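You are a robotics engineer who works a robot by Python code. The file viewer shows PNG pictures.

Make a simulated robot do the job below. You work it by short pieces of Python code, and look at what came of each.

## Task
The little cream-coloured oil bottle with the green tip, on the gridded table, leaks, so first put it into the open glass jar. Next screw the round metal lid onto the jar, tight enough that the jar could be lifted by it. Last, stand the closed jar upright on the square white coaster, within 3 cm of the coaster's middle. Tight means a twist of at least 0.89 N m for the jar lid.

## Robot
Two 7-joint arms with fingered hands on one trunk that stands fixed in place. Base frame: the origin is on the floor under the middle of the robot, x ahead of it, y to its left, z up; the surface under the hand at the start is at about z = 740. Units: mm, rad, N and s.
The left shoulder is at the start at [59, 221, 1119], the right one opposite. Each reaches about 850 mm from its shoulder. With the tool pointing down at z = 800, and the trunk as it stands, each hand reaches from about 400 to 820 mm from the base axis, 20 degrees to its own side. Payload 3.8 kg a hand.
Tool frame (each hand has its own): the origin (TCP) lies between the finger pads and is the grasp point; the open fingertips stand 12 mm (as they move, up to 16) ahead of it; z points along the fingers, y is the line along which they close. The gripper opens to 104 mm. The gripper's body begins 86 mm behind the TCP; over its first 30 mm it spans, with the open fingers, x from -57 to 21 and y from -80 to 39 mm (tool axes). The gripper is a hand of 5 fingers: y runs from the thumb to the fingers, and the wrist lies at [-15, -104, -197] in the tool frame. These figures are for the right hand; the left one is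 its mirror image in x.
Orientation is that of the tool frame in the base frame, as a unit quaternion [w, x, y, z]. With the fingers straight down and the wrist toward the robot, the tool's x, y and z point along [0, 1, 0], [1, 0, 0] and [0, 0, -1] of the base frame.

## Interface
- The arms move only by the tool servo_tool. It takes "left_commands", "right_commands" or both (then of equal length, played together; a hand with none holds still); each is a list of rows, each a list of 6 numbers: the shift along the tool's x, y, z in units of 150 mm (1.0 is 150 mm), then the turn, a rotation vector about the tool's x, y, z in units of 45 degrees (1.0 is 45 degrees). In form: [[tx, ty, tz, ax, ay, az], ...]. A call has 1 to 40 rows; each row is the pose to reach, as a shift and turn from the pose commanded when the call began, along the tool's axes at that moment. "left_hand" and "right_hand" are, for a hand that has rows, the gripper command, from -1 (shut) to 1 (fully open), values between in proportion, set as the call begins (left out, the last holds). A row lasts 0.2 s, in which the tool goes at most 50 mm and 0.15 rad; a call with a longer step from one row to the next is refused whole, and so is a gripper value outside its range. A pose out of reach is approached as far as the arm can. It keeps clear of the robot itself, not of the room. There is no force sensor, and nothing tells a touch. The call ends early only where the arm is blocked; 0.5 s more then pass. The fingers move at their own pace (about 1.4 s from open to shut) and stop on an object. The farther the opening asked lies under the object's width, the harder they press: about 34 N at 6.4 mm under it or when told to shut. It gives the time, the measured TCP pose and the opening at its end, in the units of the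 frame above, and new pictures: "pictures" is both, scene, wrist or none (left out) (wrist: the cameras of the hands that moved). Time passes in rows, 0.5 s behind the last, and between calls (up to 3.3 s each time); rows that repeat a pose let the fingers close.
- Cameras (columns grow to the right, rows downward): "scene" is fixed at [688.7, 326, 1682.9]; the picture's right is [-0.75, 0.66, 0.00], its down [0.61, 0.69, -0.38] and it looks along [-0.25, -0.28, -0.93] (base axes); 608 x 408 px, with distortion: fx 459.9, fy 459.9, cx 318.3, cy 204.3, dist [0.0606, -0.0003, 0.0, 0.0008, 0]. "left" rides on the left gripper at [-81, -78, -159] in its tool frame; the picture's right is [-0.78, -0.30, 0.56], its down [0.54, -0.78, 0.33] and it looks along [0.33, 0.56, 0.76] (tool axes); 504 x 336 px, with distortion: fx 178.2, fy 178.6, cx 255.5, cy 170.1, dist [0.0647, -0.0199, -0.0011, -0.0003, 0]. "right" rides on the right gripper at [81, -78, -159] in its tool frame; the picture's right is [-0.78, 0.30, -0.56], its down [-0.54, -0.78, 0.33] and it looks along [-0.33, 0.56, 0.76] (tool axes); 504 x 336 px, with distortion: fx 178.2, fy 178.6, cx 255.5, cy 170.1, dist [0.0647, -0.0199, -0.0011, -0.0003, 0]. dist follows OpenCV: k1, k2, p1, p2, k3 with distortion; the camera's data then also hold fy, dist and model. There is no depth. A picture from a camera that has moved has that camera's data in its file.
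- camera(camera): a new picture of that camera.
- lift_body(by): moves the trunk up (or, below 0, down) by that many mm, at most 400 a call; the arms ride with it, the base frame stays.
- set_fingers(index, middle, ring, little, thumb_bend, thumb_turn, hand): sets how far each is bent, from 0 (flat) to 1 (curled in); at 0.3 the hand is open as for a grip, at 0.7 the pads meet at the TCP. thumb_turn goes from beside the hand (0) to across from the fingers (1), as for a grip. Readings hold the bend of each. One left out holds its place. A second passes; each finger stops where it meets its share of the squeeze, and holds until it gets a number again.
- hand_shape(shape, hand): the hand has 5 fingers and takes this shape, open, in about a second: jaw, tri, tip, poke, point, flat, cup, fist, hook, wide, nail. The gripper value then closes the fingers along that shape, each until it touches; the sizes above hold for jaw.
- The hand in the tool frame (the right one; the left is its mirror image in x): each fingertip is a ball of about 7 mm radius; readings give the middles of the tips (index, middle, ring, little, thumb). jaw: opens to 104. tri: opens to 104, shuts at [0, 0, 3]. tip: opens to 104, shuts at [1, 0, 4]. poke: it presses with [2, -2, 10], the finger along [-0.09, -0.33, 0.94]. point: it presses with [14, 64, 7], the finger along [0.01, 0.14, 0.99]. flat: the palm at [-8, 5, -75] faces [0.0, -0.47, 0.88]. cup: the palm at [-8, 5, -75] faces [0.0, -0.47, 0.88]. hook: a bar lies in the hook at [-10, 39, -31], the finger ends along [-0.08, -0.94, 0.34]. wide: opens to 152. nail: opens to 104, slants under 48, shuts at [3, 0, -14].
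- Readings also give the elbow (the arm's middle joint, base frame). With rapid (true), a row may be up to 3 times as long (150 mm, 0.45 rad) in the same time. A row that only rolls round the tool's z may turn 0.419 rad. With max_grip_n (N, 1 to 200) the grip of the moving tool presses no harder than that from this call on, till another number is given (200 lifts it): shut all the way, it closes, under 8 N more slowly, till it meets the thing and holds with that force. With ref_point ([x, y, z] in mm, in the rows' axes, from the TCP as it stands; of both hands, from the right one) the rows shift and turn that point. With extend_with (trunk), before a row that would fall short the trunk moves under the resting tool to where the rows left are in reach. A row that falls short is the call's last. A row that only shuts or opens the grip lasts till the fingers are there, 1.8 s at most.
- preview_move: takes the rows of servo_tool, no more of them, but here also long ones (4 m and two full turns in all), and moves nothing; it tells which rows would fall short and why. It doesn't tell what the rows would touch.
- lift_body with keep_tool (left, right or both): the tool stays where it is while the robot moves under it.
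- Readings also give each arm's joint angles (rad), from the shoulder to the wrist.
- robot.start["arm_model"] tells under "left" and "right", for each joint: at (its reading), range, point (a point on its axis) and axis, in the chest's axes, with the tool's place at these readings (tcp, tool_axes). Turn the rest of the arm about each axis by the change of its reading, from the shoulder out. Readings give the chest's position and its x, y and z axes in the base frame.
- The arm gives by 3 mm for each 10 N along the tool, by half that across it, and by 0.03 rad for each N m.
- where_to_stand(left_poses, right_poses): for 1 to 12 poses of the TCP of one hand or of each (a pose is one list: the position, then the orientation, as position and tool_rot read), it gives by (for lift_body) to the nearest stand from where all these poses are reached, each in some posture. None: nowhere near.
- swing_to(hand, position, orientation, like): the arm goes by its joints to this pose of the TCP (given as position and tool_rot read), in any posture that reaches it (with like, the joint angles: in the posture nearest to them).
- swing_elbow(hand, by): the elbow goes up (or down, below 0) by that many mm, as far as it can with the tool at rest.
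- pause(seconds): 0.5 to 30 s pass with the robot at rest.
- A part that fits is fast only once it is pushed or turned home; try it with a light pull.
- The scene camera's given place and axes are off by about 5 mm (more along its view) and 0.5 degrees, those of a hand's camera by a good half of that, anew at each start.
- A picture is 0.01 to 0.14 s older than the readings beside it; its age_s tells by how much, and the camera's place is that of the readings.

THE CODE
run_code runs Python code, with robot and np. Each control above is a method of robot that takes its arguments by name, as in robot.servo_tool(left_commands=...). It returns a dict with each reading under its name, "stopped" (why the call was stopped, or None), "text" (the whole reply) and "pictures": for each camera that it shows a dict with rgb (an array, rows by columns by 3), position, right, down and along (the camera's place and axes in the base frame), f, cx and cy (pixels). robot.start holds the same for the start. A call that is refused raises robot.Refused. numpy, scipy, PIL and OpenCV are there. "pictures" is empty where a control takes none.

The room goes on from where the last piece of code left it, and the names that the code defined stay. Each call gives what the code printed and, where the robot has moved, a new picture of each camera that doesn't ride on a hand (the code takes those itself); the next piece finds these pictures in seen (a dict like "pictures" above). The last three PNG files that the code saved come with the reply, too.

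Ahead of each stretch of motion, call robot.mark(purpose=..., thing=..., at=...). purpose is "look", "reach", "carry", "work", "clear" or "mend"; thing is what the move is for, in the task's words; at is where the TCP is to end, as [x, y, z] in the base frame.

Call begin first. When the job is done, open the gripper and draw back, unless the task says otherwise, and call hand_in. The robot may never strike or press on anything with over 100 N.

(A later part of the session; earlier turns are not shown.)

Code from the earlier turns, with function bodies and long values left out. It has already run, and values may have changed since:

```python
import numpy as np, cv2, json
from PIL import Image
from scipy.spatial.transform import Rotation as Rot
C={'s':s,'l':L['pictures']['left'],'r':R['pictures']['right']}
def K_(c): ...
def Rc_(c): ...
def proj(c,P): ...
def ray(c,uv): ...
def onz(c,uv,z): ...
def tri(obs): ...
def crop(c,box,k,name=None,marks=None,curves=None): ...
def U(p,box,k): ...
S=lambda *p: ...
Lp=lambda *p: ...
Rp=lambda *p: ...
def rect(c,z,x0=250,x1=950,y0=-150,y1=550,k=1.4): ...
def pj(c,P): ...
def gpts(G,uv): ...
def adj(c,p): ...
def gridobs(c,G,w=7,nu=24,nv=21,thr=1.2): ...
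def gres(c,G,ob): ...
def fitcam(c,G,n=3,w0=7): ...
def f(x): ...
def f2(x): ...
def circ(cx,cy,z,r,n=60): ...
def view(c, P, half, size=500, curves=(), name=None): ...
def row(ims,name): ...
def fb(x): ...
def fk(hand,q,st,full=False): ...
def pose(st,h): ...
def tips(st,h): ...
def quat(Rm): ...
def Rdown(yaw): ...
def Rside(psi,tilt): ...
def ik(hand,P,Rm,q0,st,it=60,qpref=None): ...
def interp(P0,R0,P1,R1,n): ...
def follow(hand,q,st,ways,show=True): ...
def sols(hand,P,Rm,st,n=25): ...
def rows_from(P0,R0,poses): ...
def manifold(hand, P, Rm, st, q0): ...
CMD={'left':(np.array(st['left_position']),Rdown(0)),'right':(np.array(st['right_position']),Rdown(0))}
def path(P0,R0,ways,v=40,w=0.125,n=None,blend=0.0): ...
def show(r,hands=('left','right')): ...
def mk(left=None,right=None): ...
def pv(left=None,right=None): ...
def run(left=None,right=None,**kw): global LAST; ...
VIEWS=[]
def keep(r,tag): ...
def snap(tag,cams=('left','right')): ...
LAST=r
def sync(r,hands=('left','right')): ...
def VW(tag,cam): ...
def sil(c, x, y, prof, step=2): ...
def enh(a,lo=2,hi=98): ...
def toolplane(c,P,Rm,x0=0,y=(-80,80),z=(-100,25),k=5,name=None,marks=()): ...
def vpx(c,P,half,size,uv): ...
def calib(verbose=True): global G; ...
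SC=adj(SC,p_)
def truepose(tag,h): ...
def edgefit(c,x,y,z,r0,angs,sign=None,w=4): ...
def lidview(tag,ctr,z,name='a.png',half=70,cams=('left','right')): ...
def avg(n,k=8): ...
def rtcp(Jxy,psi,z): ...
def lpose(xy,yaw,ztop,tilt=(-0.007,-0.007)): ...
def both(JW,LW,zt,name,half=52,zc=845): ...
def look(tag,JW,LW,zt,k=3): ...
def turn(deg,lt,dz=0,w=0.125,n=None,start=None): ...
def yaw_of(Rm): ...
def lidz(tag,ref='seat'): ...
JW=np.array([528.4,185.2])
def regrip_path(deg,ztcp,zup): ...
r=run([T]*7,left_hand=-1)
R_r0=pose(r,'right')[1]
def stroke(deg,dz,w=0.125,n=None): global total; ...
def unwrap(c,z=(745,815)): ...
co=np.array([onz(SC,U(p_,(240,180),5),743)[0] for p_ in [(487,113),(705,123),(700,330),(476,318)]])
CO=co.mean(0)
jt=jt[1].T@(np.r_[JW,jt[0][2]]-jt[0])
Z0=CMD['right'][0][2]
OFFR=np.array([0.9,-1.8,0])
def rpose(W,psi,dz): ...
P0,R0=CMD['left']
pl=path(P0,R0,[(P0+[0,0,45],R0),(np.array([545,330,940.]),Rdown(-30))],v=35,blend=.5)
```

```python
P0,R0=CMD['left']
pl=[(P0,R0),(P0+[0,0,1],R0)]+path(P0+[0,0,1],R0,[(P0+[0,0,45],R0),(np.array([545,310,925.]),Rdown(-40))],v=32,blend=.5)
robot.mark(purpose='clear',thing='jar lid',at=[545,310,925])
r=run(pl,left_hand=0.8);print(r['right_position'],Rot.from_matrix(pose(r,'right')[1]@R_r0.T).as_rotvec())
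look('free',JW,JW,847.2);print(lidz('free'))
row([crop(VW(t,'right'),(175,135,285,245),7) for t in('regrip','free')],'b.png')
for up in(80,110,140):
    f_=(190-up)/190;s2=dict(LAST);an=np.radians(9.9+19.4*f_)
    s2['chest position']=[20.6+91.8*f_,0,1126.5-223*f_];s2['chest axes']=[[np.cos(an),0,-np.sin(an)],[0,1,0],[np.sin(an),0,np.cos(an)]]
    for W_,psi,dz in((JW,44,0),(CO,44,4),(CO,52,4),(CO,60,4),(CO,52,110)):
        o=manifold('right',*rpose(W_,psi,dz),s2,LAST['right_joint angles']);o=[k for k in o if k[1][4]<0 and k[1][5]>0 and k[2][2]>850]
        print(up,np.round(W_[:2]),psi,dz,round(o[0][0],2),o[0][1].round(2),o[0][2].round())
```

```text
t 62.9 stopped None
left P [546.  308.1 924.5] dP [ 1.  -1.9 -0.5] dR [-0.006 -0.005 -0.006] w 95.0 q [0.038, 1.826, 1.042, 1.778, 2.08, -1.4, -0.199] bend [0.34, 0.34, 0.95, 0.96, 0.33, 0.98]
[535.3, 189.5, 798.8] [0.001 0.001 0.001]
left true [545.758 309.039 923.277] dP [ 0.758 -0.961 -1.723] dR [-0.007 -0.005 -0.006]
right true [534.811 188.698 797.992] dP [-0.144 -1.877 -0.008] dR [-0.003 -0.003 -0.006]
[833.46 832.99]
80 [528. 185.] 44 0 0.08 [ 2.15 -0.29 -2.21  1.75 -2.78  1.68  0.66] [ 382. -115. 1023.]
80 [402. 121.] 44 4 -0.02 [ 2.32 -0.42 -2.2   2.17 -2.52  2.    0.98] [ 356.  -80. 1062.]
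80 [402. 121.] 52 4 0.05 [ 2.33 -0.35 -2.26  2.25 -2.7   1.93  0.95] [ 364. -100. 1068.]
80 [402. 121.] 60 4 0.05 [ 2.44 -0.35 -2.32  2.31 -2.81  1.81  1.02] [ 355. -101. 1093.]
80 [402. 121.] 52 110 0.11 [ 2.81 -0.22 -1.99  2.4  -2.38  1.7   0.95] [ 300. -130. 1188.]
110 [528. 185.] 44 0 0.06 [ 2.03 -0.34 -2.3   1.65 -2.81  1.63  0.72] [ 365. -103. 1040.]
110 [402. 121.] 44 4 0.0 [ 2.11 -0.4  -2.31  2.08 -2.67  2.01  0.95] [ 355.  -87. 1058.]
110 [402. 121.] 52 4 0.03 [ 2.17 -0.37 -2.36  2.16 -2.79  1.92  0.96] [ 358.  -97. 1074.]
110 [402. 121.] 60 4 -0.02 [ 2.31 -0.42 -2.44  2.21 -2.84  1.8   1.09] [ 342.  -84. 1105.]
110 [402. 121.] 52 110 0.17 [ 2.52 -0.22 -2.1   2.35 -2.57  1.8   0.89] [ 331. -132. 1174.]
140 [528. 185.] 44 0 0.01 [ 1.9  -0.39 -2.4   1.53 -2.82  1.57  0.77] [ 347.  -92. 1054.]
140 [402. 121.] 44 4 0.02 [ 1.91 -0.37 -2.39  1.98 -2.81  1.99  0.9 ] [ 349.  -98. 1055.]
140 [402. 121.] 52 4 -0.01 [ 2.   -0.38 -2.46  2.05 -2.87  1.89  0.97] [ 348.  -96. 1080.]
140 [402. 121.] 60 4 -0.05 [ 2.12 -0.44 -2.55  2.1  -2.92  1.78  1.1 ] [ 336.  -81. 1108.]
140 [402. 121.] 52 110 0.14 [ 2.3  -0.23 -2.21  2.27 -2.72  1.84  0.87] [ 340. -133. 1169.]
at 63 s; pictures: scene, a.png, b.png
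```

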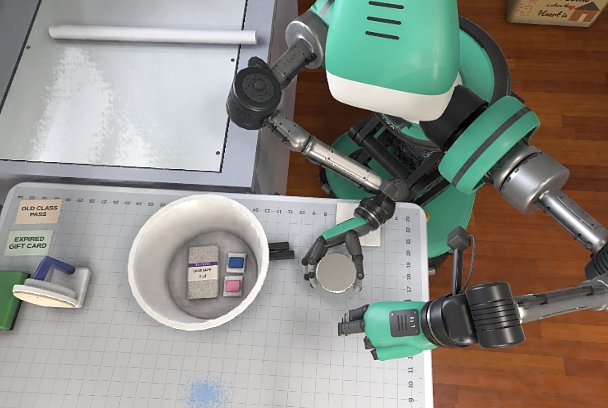

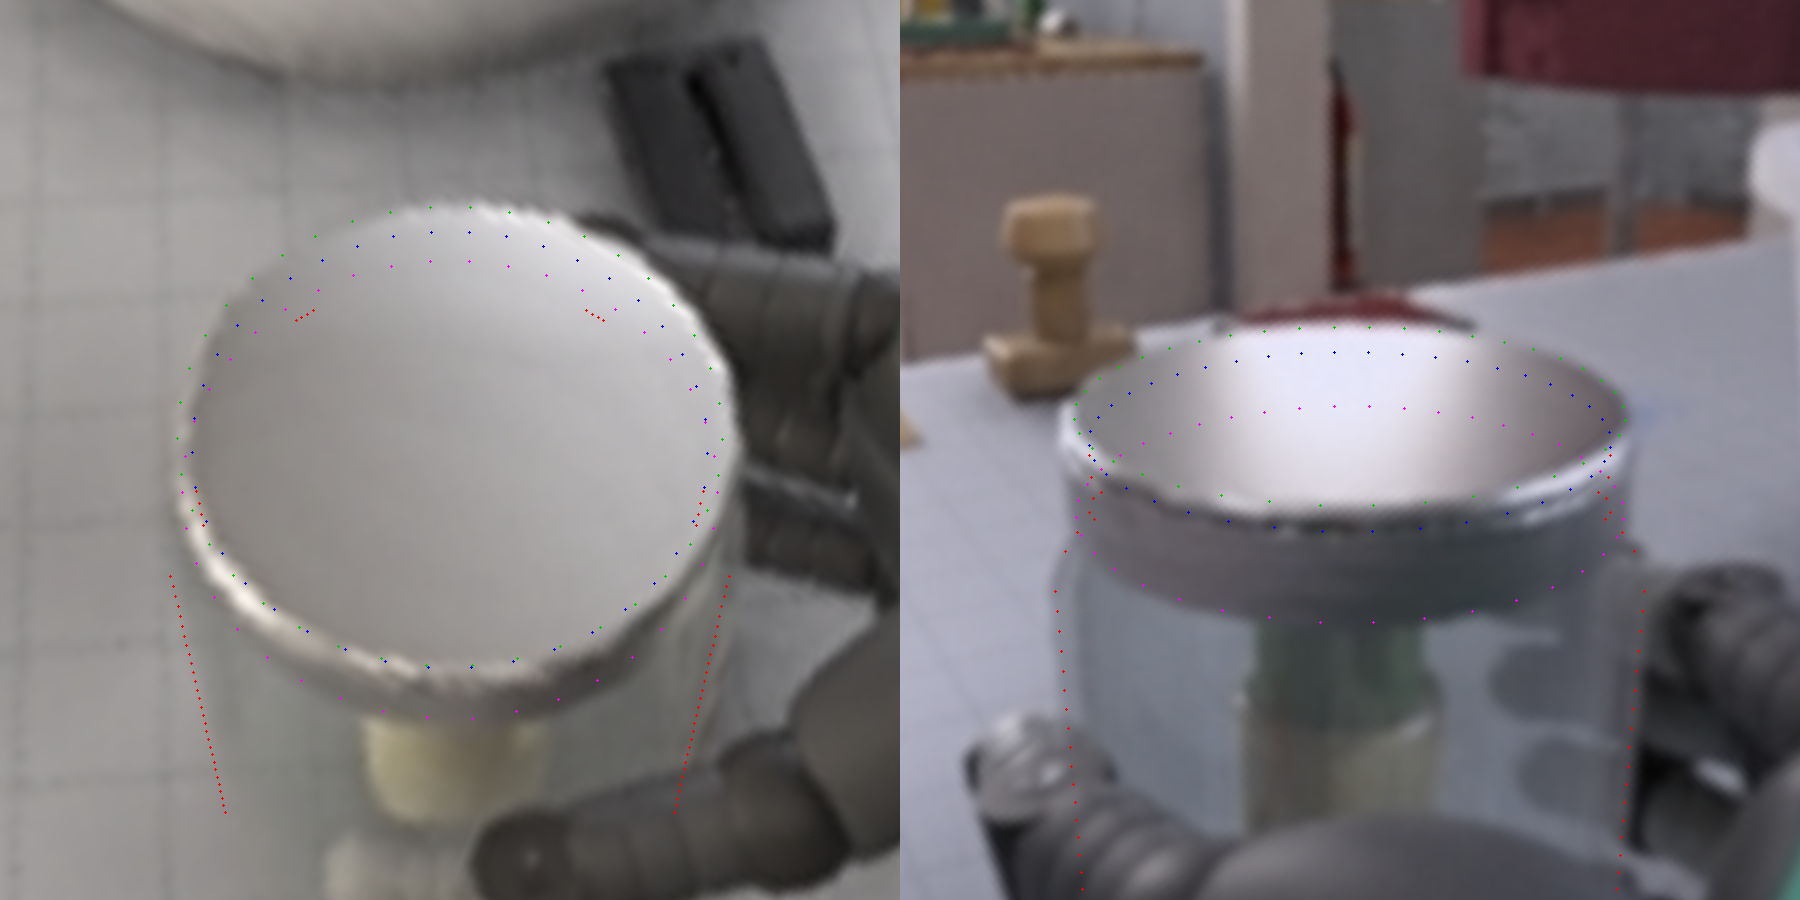

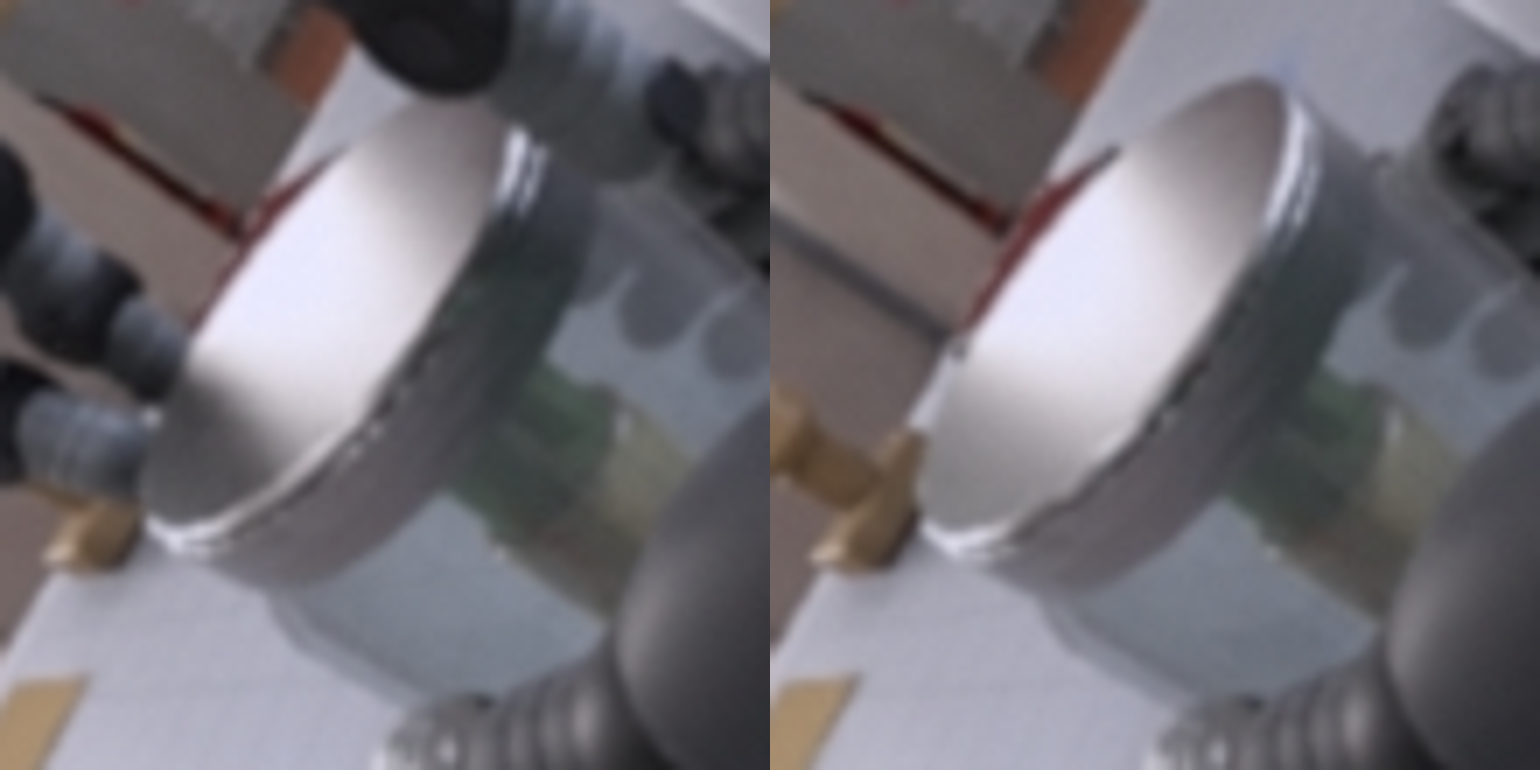

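```python
robot.mark(purpose='carry',thing='closed glass jar',at=[535,189,884])
Pr_before=pose(LAST,'right')
r=robot.lift_body(by=85);LAST=r;print(r['text'])
V=snap('raised');calib(verbose=False)
for h in('left','right'):
    CMD[h]=truepose('raised',h);print(h,CMD[h][0],pose(r,h)[0])
print(Rot.from_matrix(CMD['right'][1]@Rside(44,8).T).as_rotvec())
sc=dict(SC);sc['rgb']=robot.camera(camera='scene')['pictures']['scene']['rgb']
crop(sc,(280,170,420,310),6,'c.png',curves=[pj(sc,co)]);
Image.fromarray(V['left']['rgb']).resize((1008,672),Image.BICUBIC).save('left.png')
OFFR=np.zeros(3);Z0=798.8
for psi in(48,52,56,60):
    print('psi',psi)
    pv(None,path(*CMD['right'],[rpose(CO,psi,22),rpose(CO,psi,3)],v=22,blend=.4))
```

```text
time_s: 64.5
left_position: [545.9, 309.5, 1007.5]
left_tool_rot: [-0.001, 0.906, 0.424, -0.001]
left_grip_width: 95.0
left_shape: tri
left_bend: [0.34, 0.34, 0.95, 0.96, 0.33, 0.98]
left_fingertips: [[-9.4, 54.1, 3.3], [7.2, 54.1, 3.6], [24.7, -7.2, -55.0], [37.0, -7.7, -62.2], [0.5, -55.3, 2.7]]
left_joint angles: [-0.012, 1.981, 0.703, 1.689, 2.201, -1.206, -0.321]
left_elbow: [172.7, 481.2, 1110.6]
right_position: [536.0, 191.0, 881.7]
right_tool_rot: [-0.245, 0.701, 0.28, 0.609]
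right_grip_width: 70.4
right_shape: jaw
right_bend: [0.47, 0.46, 0.45, 0.47, 0.38, 0.99]
right_fingertips: [[7.7, 36.3, 4.0], [-11.0, 38.2, 4.0], [-26.8, 40.5, -0.4], [-42.5, 39.6, -12.1], [0.1, -45.6, 4.0]]
right_joint angles: [2.124, -0.124, -1.984, 1.843, -2.843, 1.71, 0.419]
right_elbow: [385.7, -160.1, 1043.5]
trunk travel left (down, up): [-95.0, 361.0]
chest position: [68.5, 0.2, 1007.2]
chest axes: [[0.9419, -0.0002, -0.3359], [0.0, 1.0, -0.0005], [0.3359, 0.0004, 0.9419]]
G [311.13  183.854   0.785  25.477 739.257] {'left': array([ 1.869,  1.86 , -0.666, -0.004, -0.001,  0.003]), 'right': array([ 0.204,  1.882, -1.234,  0.002,  0.001, -0.001])}
left [ 546.189  309.93  1006.434] [ 545.9  309.5 1007.5]
right [535.326 190.177 882.191] [536.  191.  881.7]
[ 0.002 -0.    -0.007]
psi 48
every row is in reach
right fingertips at the last pose, as now bent (base frame): [[440.0, 104.0, 810.0], [439.0, 101.0, 792.0], [437.0, 95.0, 777.0], [427.0, 85.0, 763.0], [378.0, 158.0, 803.0]]
psi 52
every row is in reach
right fingertips at the last pose, as now bent (base frame): [[441.0, 107.0, 810.0], [441.0, 103.0, 792.0], [438.0, 97.0, 777.0], [429.0, 87.0, 763.0], [375.0, 156.0, 803.0]]
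psi 56
every row is in reach
right fingertips at the last pose, as now bent (base frame): [[441.0, 109.0, 810.0], [442.0, 106.0, 792.0], [440.0, 100.0, 777.0], [431.0, 89.0, 763.0], [373.0, 154.0, 803.0]]
psi 60
every row is in reach
right fingertips at the last pose, as now bent (base frame): [[442.0, 112.0, 810.0], [443.0, 109.0, 792.0], [441.0, 103.0, 777.0], [433.0, 91.0, 763.0], [371.0, 152.0, 803.0]]
at 65 s; pictures: scene, c.png, left.png
```

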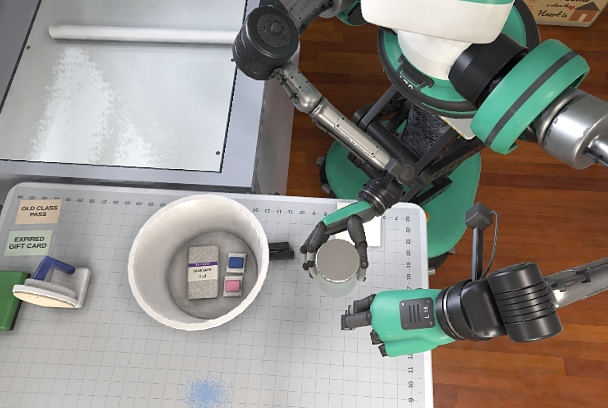

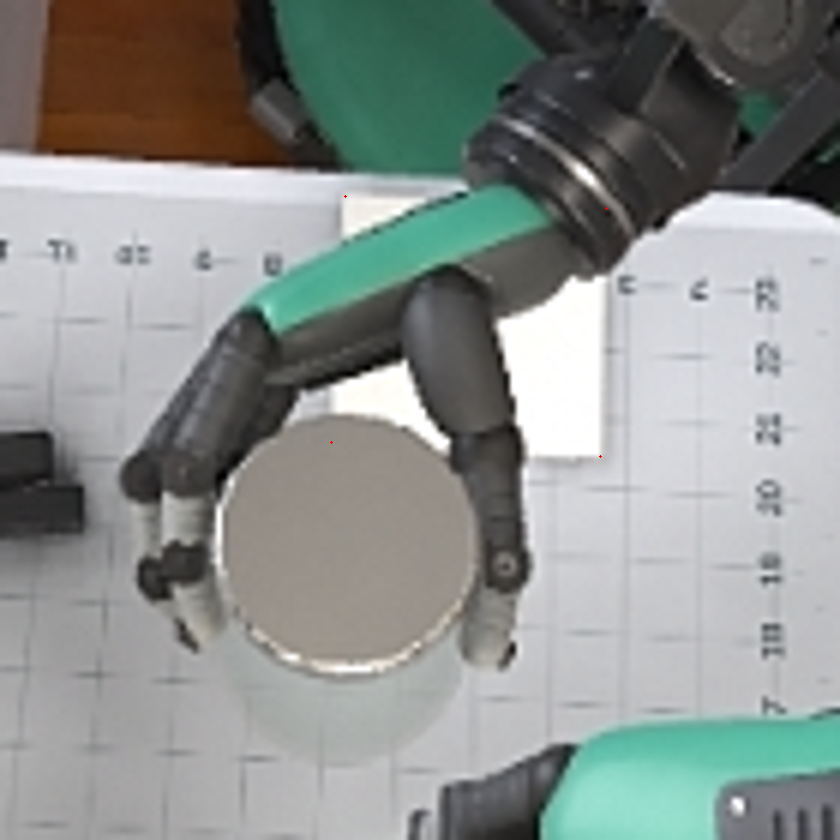

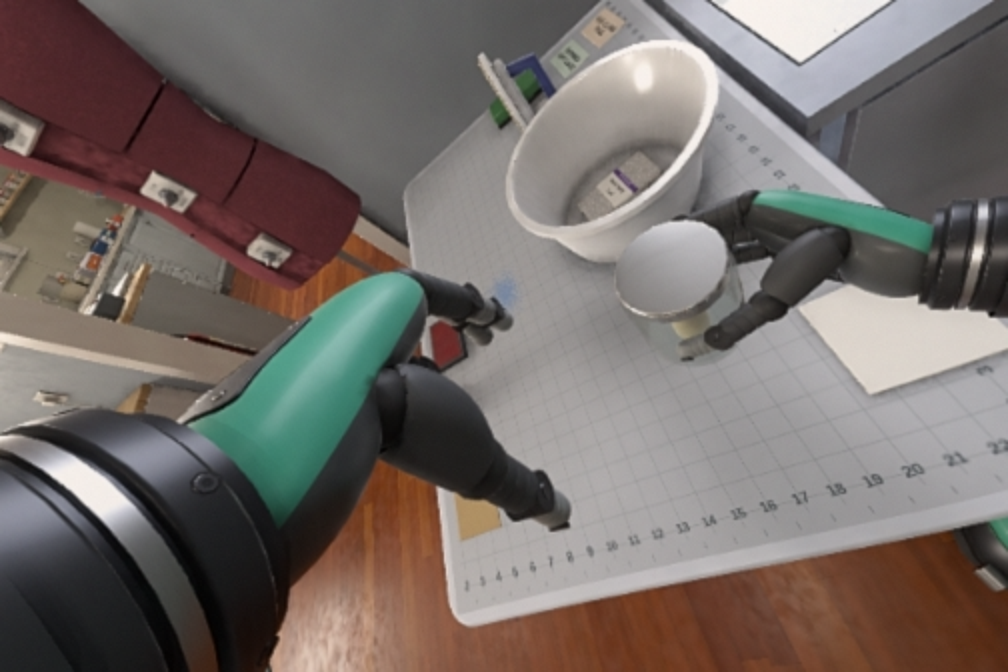

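```python
print(lidz('raised'))
pr=path(*CMD['right'],[rpose(CO,52,24),rpose(CO,52,8)],v=22,blend=.4)
pr+= [rpose(CO,52,4.5),rpose(CO,52,1.5)]
print(np.array([q[0] for q in pr]).round())
robot.mark(purpose='carry',thing='closed glass jar',at=[float(v) for v in pr[-1][0]])
r=run(None,pr)
V=snap('placed');VIEWS[-2]['skip']=True;calib(verbose=False)
print(truepose('placed','right')[0],lidz('placed'))
sc=dict(SC);sc['rgb']=robot.camera(camera='scene')['pictures']['scene']['rgb']
zc=742.5
row([view(c,(*CO[:2],785),95,size=600,curves=[circ(*CO[:2],zc,39.7,30),circ(*CO[:2],850,36.3,30),co]) for c in(sc,VW('placed','left'),VW('placed','right'))],'b.png')
```

```text
[833.11 832.28]
[[531. 188. 880.]
 [519. 182. 875.]
 [502. 173. 866.]
 [484. 164. 858.]
 [465. 155. 849.]
 [447. 145. 841.]
 [429. 136. 832.]
 [413. 128. 823.]
 [409. 126. 811.]
 [409. 126. 807.]
 [409. 126. 803.]
 [409. 126. 800.]]
t 67.3 stopped None
right P [409.5 124.5 803.7] dP [ 0.7 -1.3  3.4] dR [-0.002 -0.001  0.004] w 69.9 q [2.152, -0.243, -2.283, 2.231, -2.882, 1.963, 0.82] bend [0.47, 0.46, 0.45, 0.48, 0.38, 0.98]
G [311.188 183.97    0.785  25.468 739.416] {'left': array([ 1.741,  1.9  , -0.666, -0.004, -0.001,  0.003]), 'right': array([ 0.025,  1.935, -1.373,  0.002,  0.002, -0.001])}
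[408.541 124.126 804.265] [834.22 832.97]
at 67 s; pictures: scene, b.png
```

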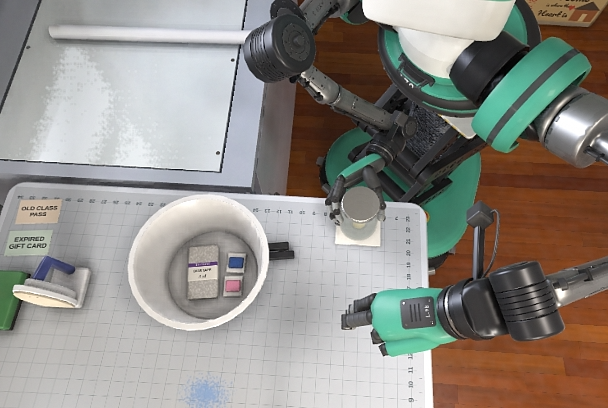

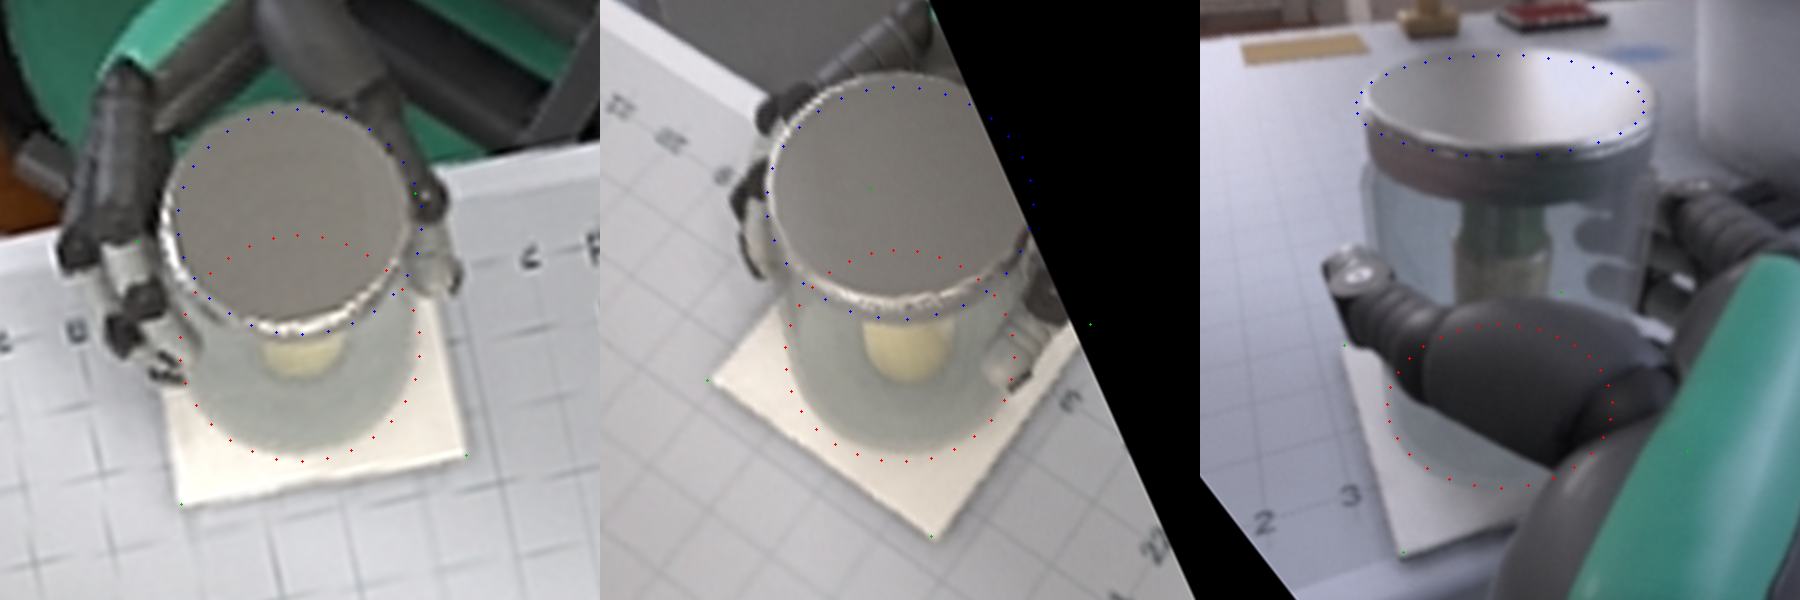

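```python
P0,R0=CMD['right']
P1=P0+[0,0,3]+R0@np.array([0,-2.5,0])
pr=[(P0+[0,0,2],R0),(P0+[0,0,3],R0),(P1,R0),(P1,R0)]+path(P1,R0,[(P1+[-2,-3,125],R0),(np.array([430,20,965.]),Rside(52,15))],v=30,blend=.5)
print(np.array([q[0] for q in pr]).round())
t=robot.preview_move(**mk(None,pr))['text'];print(t)
if 'every row is in reach' in t:
    robot.mark(purpose='clear',thing='closed glass jar',at=[430,20,965])
    r=run(None,pr,right_hand=1)
    V=snap('end');VIEWS[-2]['skip']=True;calib(verbose=False)
    sc=dict(SC);sc['rgb']=robot.camera(camera='scene')['pictures']['scene']['rgb']
    row([view(c,(*CO[:2],785),95,size=700,curves=[circ(*CO[:2],743,39.7,30),circ(*CO[:2],851,36.3,30),co]) for c in(sc,VW('end','left'))],'b.png')
    d=np.abs(sc['rgb'].astype(float)-C['s']['rgb']).max(2)
    Image.fromarray(np.hstack([sc['rgb'],np.repeat(np.clip(d*3,0,255)[...,None],3,2).astype(np.uint8)])).resize((1824,612)).save('c.png')
```

```text
[[409. 126. 802.]
 [409. 126. 803.]
 [407. 127. 803.]
 [407. 127. 803.]
 [407. 127. 811.]
 [406. 127. 833.]
 [406. 126. 863.]
 [405. 125. 892.]
 [406. 121. 920.]
 [410. 102. 936.]
 [417.  74. 946.]
 [424.  47. 956.]
 [428.  27. 963.]
 [430.  20. 965.]]
right hand would fall short: row 8, 9, 10, 11, 12, 13, 14 (row 8: the arm would meet the robot's body; short by 29.0 mm and 0.0 rad; the last pose is in reach with the trunk moved by 100.0 mm; with extend_with the robot looks for a place from which the rows are in reach)
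right fingertips at the last pose, as now bent (base frame): [[462.0, 2.0, 972.0], [461.0, -3.0, 955.0], [458.0, -11.0, 941.0], [447.0, -22.0, 928.0], [397.0, 51.0, 967.0]]
at 67 s; pictures: scene
```

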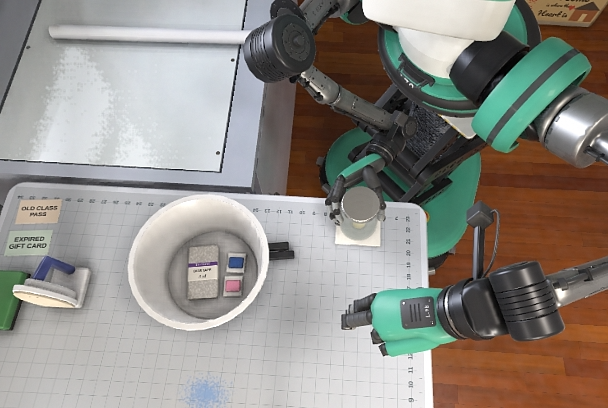

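```python
robot.mark(purpose='clear',thing='closed glass jar',at=[408,126,965])
r=run(None,pr[:4],right_hand=1);print(r['right_fingertips'])
tp=tips(r,'right');print(np.linalg.norm(tp[:,:2]-[403,119.5],axis=1))
if r['right_grip_width']>98:
    r=robot.lift_body(by=160);LAST=r;print(r['text'])
    V=snap('end');calib(verbose=False)
    sc=dict(SC);sc['rgb']=robot.camera(camera='scene')['pictures']['scene']['rgb']
    row([view(c,(*CO[:2],785),95,size=700,curves=[circ(*CO[:2],743,39.7,30),circ(*CO[:2],851,36.3,30),co]) for c in(sc,VW('end','left'))],'b.png')
    d=np.abs(sc['rgb'].astype(float)-C['s']['rgb']).max(2)
    Image.fromarray(np.hstack([sc['rgb'],np.repeat(np.clip(d*3,0,255)[...,None],3,2).astype(np.uint8)])).resize((1824,612)).save('c.png')
    Image.fromarray(np.hstack([V['left']['rgb'],V['right']['rgb']])).resize((1764,588),Image.BICUBIC).save('a.png')
```

```text
t 68.6 stopped None
right P [407.5 124.2 805.4] dP [ 0.7 -3.1  2.1] dR [-0.002 -0.001  0.004] w 95.9 q [2.185, -0.253, -2.269, 2.244, -2.848, 1.962, 0.833] bend [0.31, 0.3, 0.31, 0.31, 0.34, 0.97]
[[6.4, 59.6, 2.0], [-11.2, 60.1, 4.4], [-28.1, 58.8, 0.4], [-42.7, 57.3, -19.2], [-0.2, -61.1, 1.3]]
[60.989 61.499 59.598 60.937 60.913]
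at 69 s; pictures: scene
```

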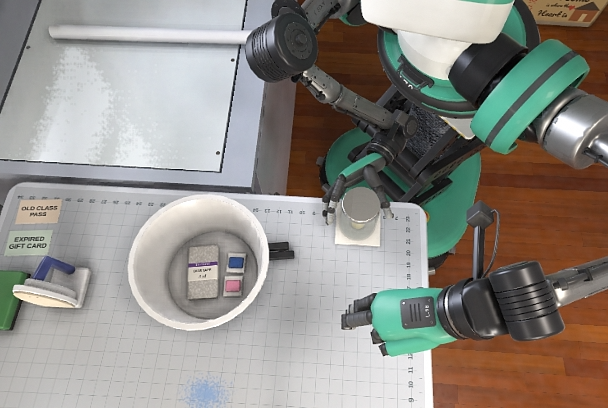

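```python
r=robot.lift_body(by=160);LAST=r;print(r['text'])
V=snap('end');calib(verbose=False)
sc=dict(SC);sc['rgb']=robot.camera(camera='scene')['pictures']['scene']['rgb']
row([view(c,(*CO[:2],785),95,size=700,curves=[circ(*CO[:2],743,39.7,30),circ(*CO[:2],851,36.3,30),co]) for c in(sc,VW('end','left'))],'b.png')
d=np.abs(sc['rgb'].astype(float)-C['s']['rgb']).max(2)
Image.fromarray(np.hstack([sc['rgb'],np.repeat(np.clip(d*3,0,255)[...,None],3,2).astype(np.uint8)])).resize((1824,612)).save('c.png')
Image.fromarray(np.hstack([V['left']['rgb'],V['right']['rgb']])).resize((1764,588),Image.BICUBIC).save('a.png')
```

```text
time_s: 71.3
left_position: [545.1, 309.8, 1166.6]
left_tool_rot: [0.004, 0.906, 0.423, 0.0]
left_grip_width: 95.0
left_shape: tri
left_bend: [0.34, 0.34, 0.95, 0.96, 0.33, 0.98]
left_fingertips: [[-9.4, 54.1, 3.3], [7.2, 54.1, 3.6], [24.7, -7.2, -55.0], [37.0, -7.7, -62.2], [0.5, -55.3, 2.7]]
left_joint angles: [-0.473, 2.143, 0.747, 1.471, 2.309, -1.096, -0.457]
left_elbow: [154.7, 454.7, 1313.1]
right_position: [407.2, 126.3, 961.9]
right_tool_rot: [-0.289, 0.679, 0.331, 0.588]
right_grip_width: 97.5
right_shape: jaw
right_bend: [0.3, 0.3, 0.3, 0.31, 0.35, 0.97]
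right_fingertips: [[5.6, 59.2, 2.0], [-11.2, 57.8, 4.7], [-28.1, 58.8, 0.4], [-43.6, 56.3, -19.0], [0.1, -59.1, 2.2]]
right_joint angles: [2.009, -0.276, -2.402, 2.091, -2.857, 1.751, 0.937]
right_elbow: [308.7, -120.0, 1246.5]
trunk travel left (down, up): [-255.0, 201.0]
chest position: [3.3, -0.0, 1182.1]
chest axes: [[0.994, -0.0001, -0.1093], [0.0, 1.0, -0.0002], [0.1093, 0.0002, 0.994]]
G [311.18  183.849   0.785  25.472 739.27 ] {'left': array([ 1.938,  1.862, -0.676, -0.004, -0.001,  0.003]), 'right': array([ 0.157,  1.822, -1.255,  0.002,  0.002, -0.001])}
at 74 s; pictures: scene, b.png, c.png, a.png
```

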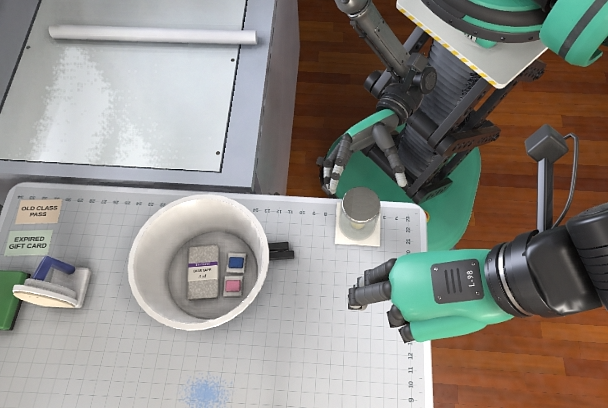

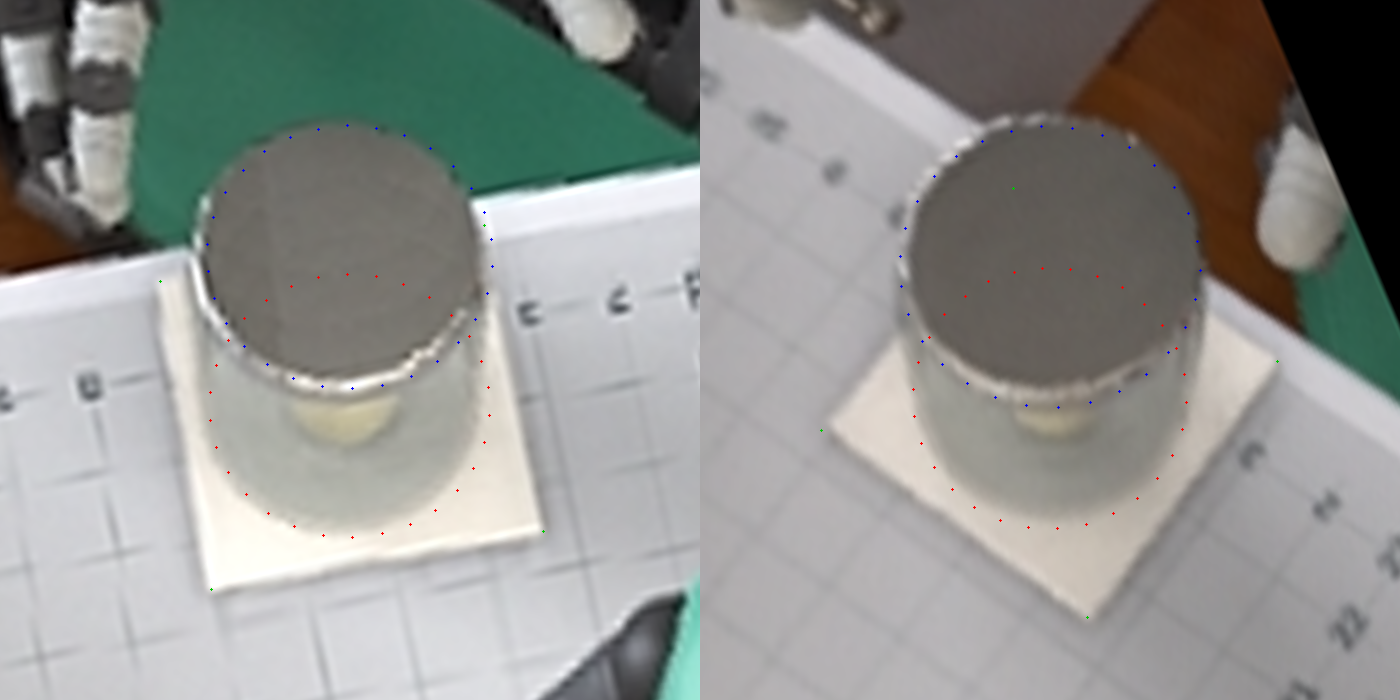

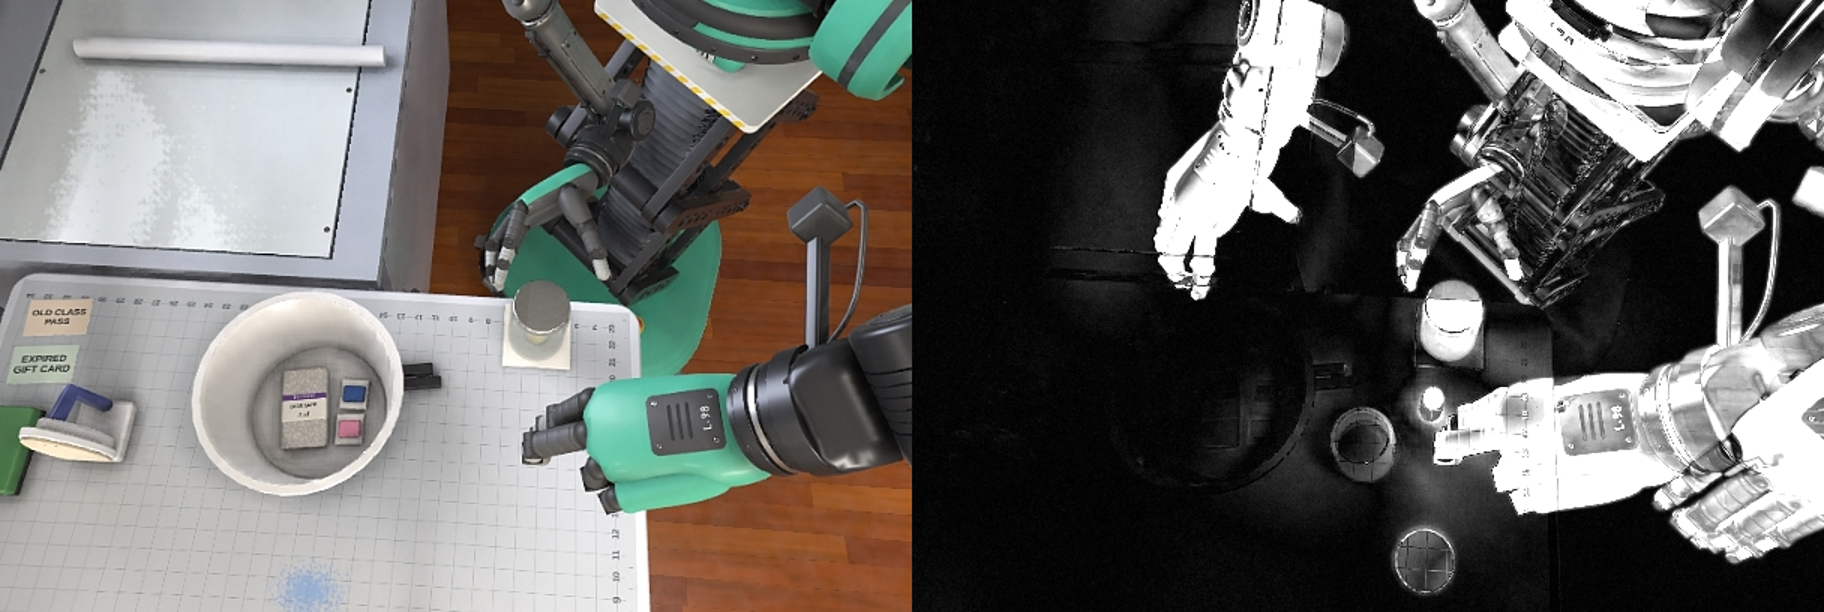

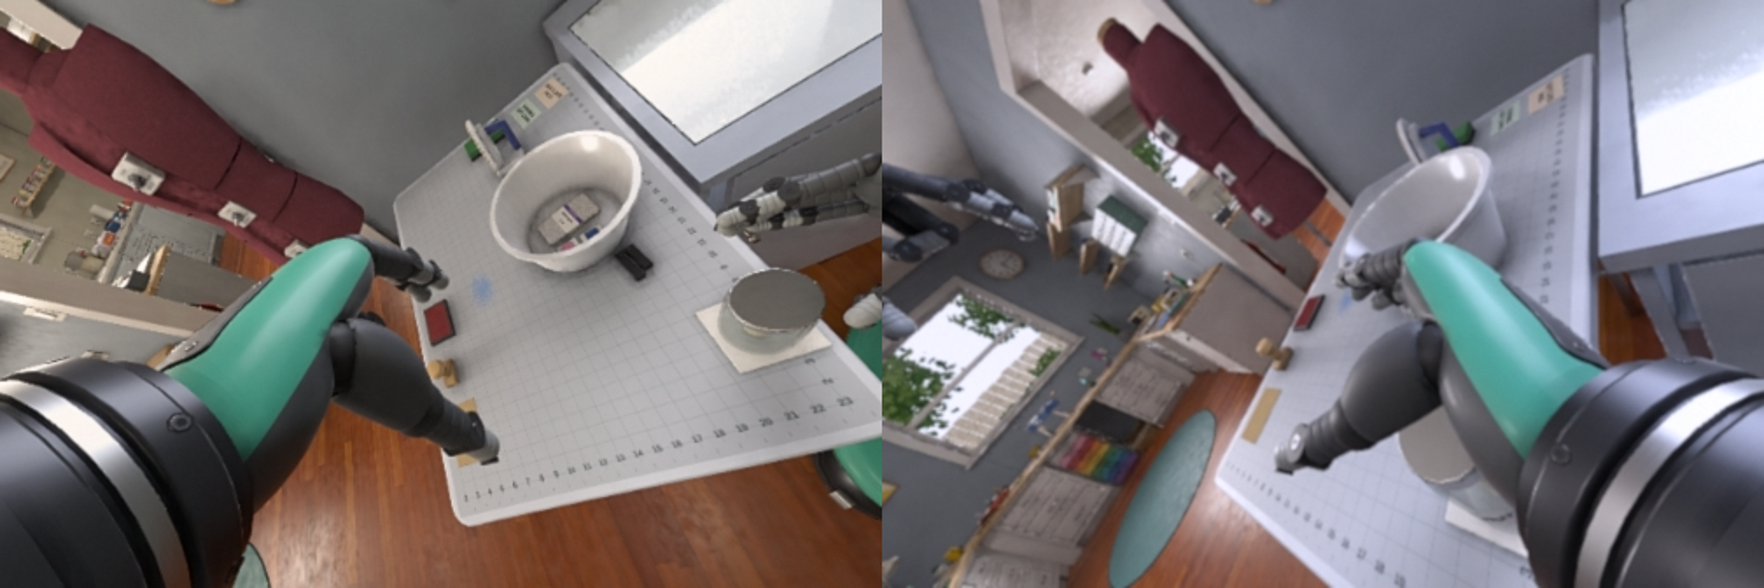

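Request:
hand_in()

```text
Handed in.
```

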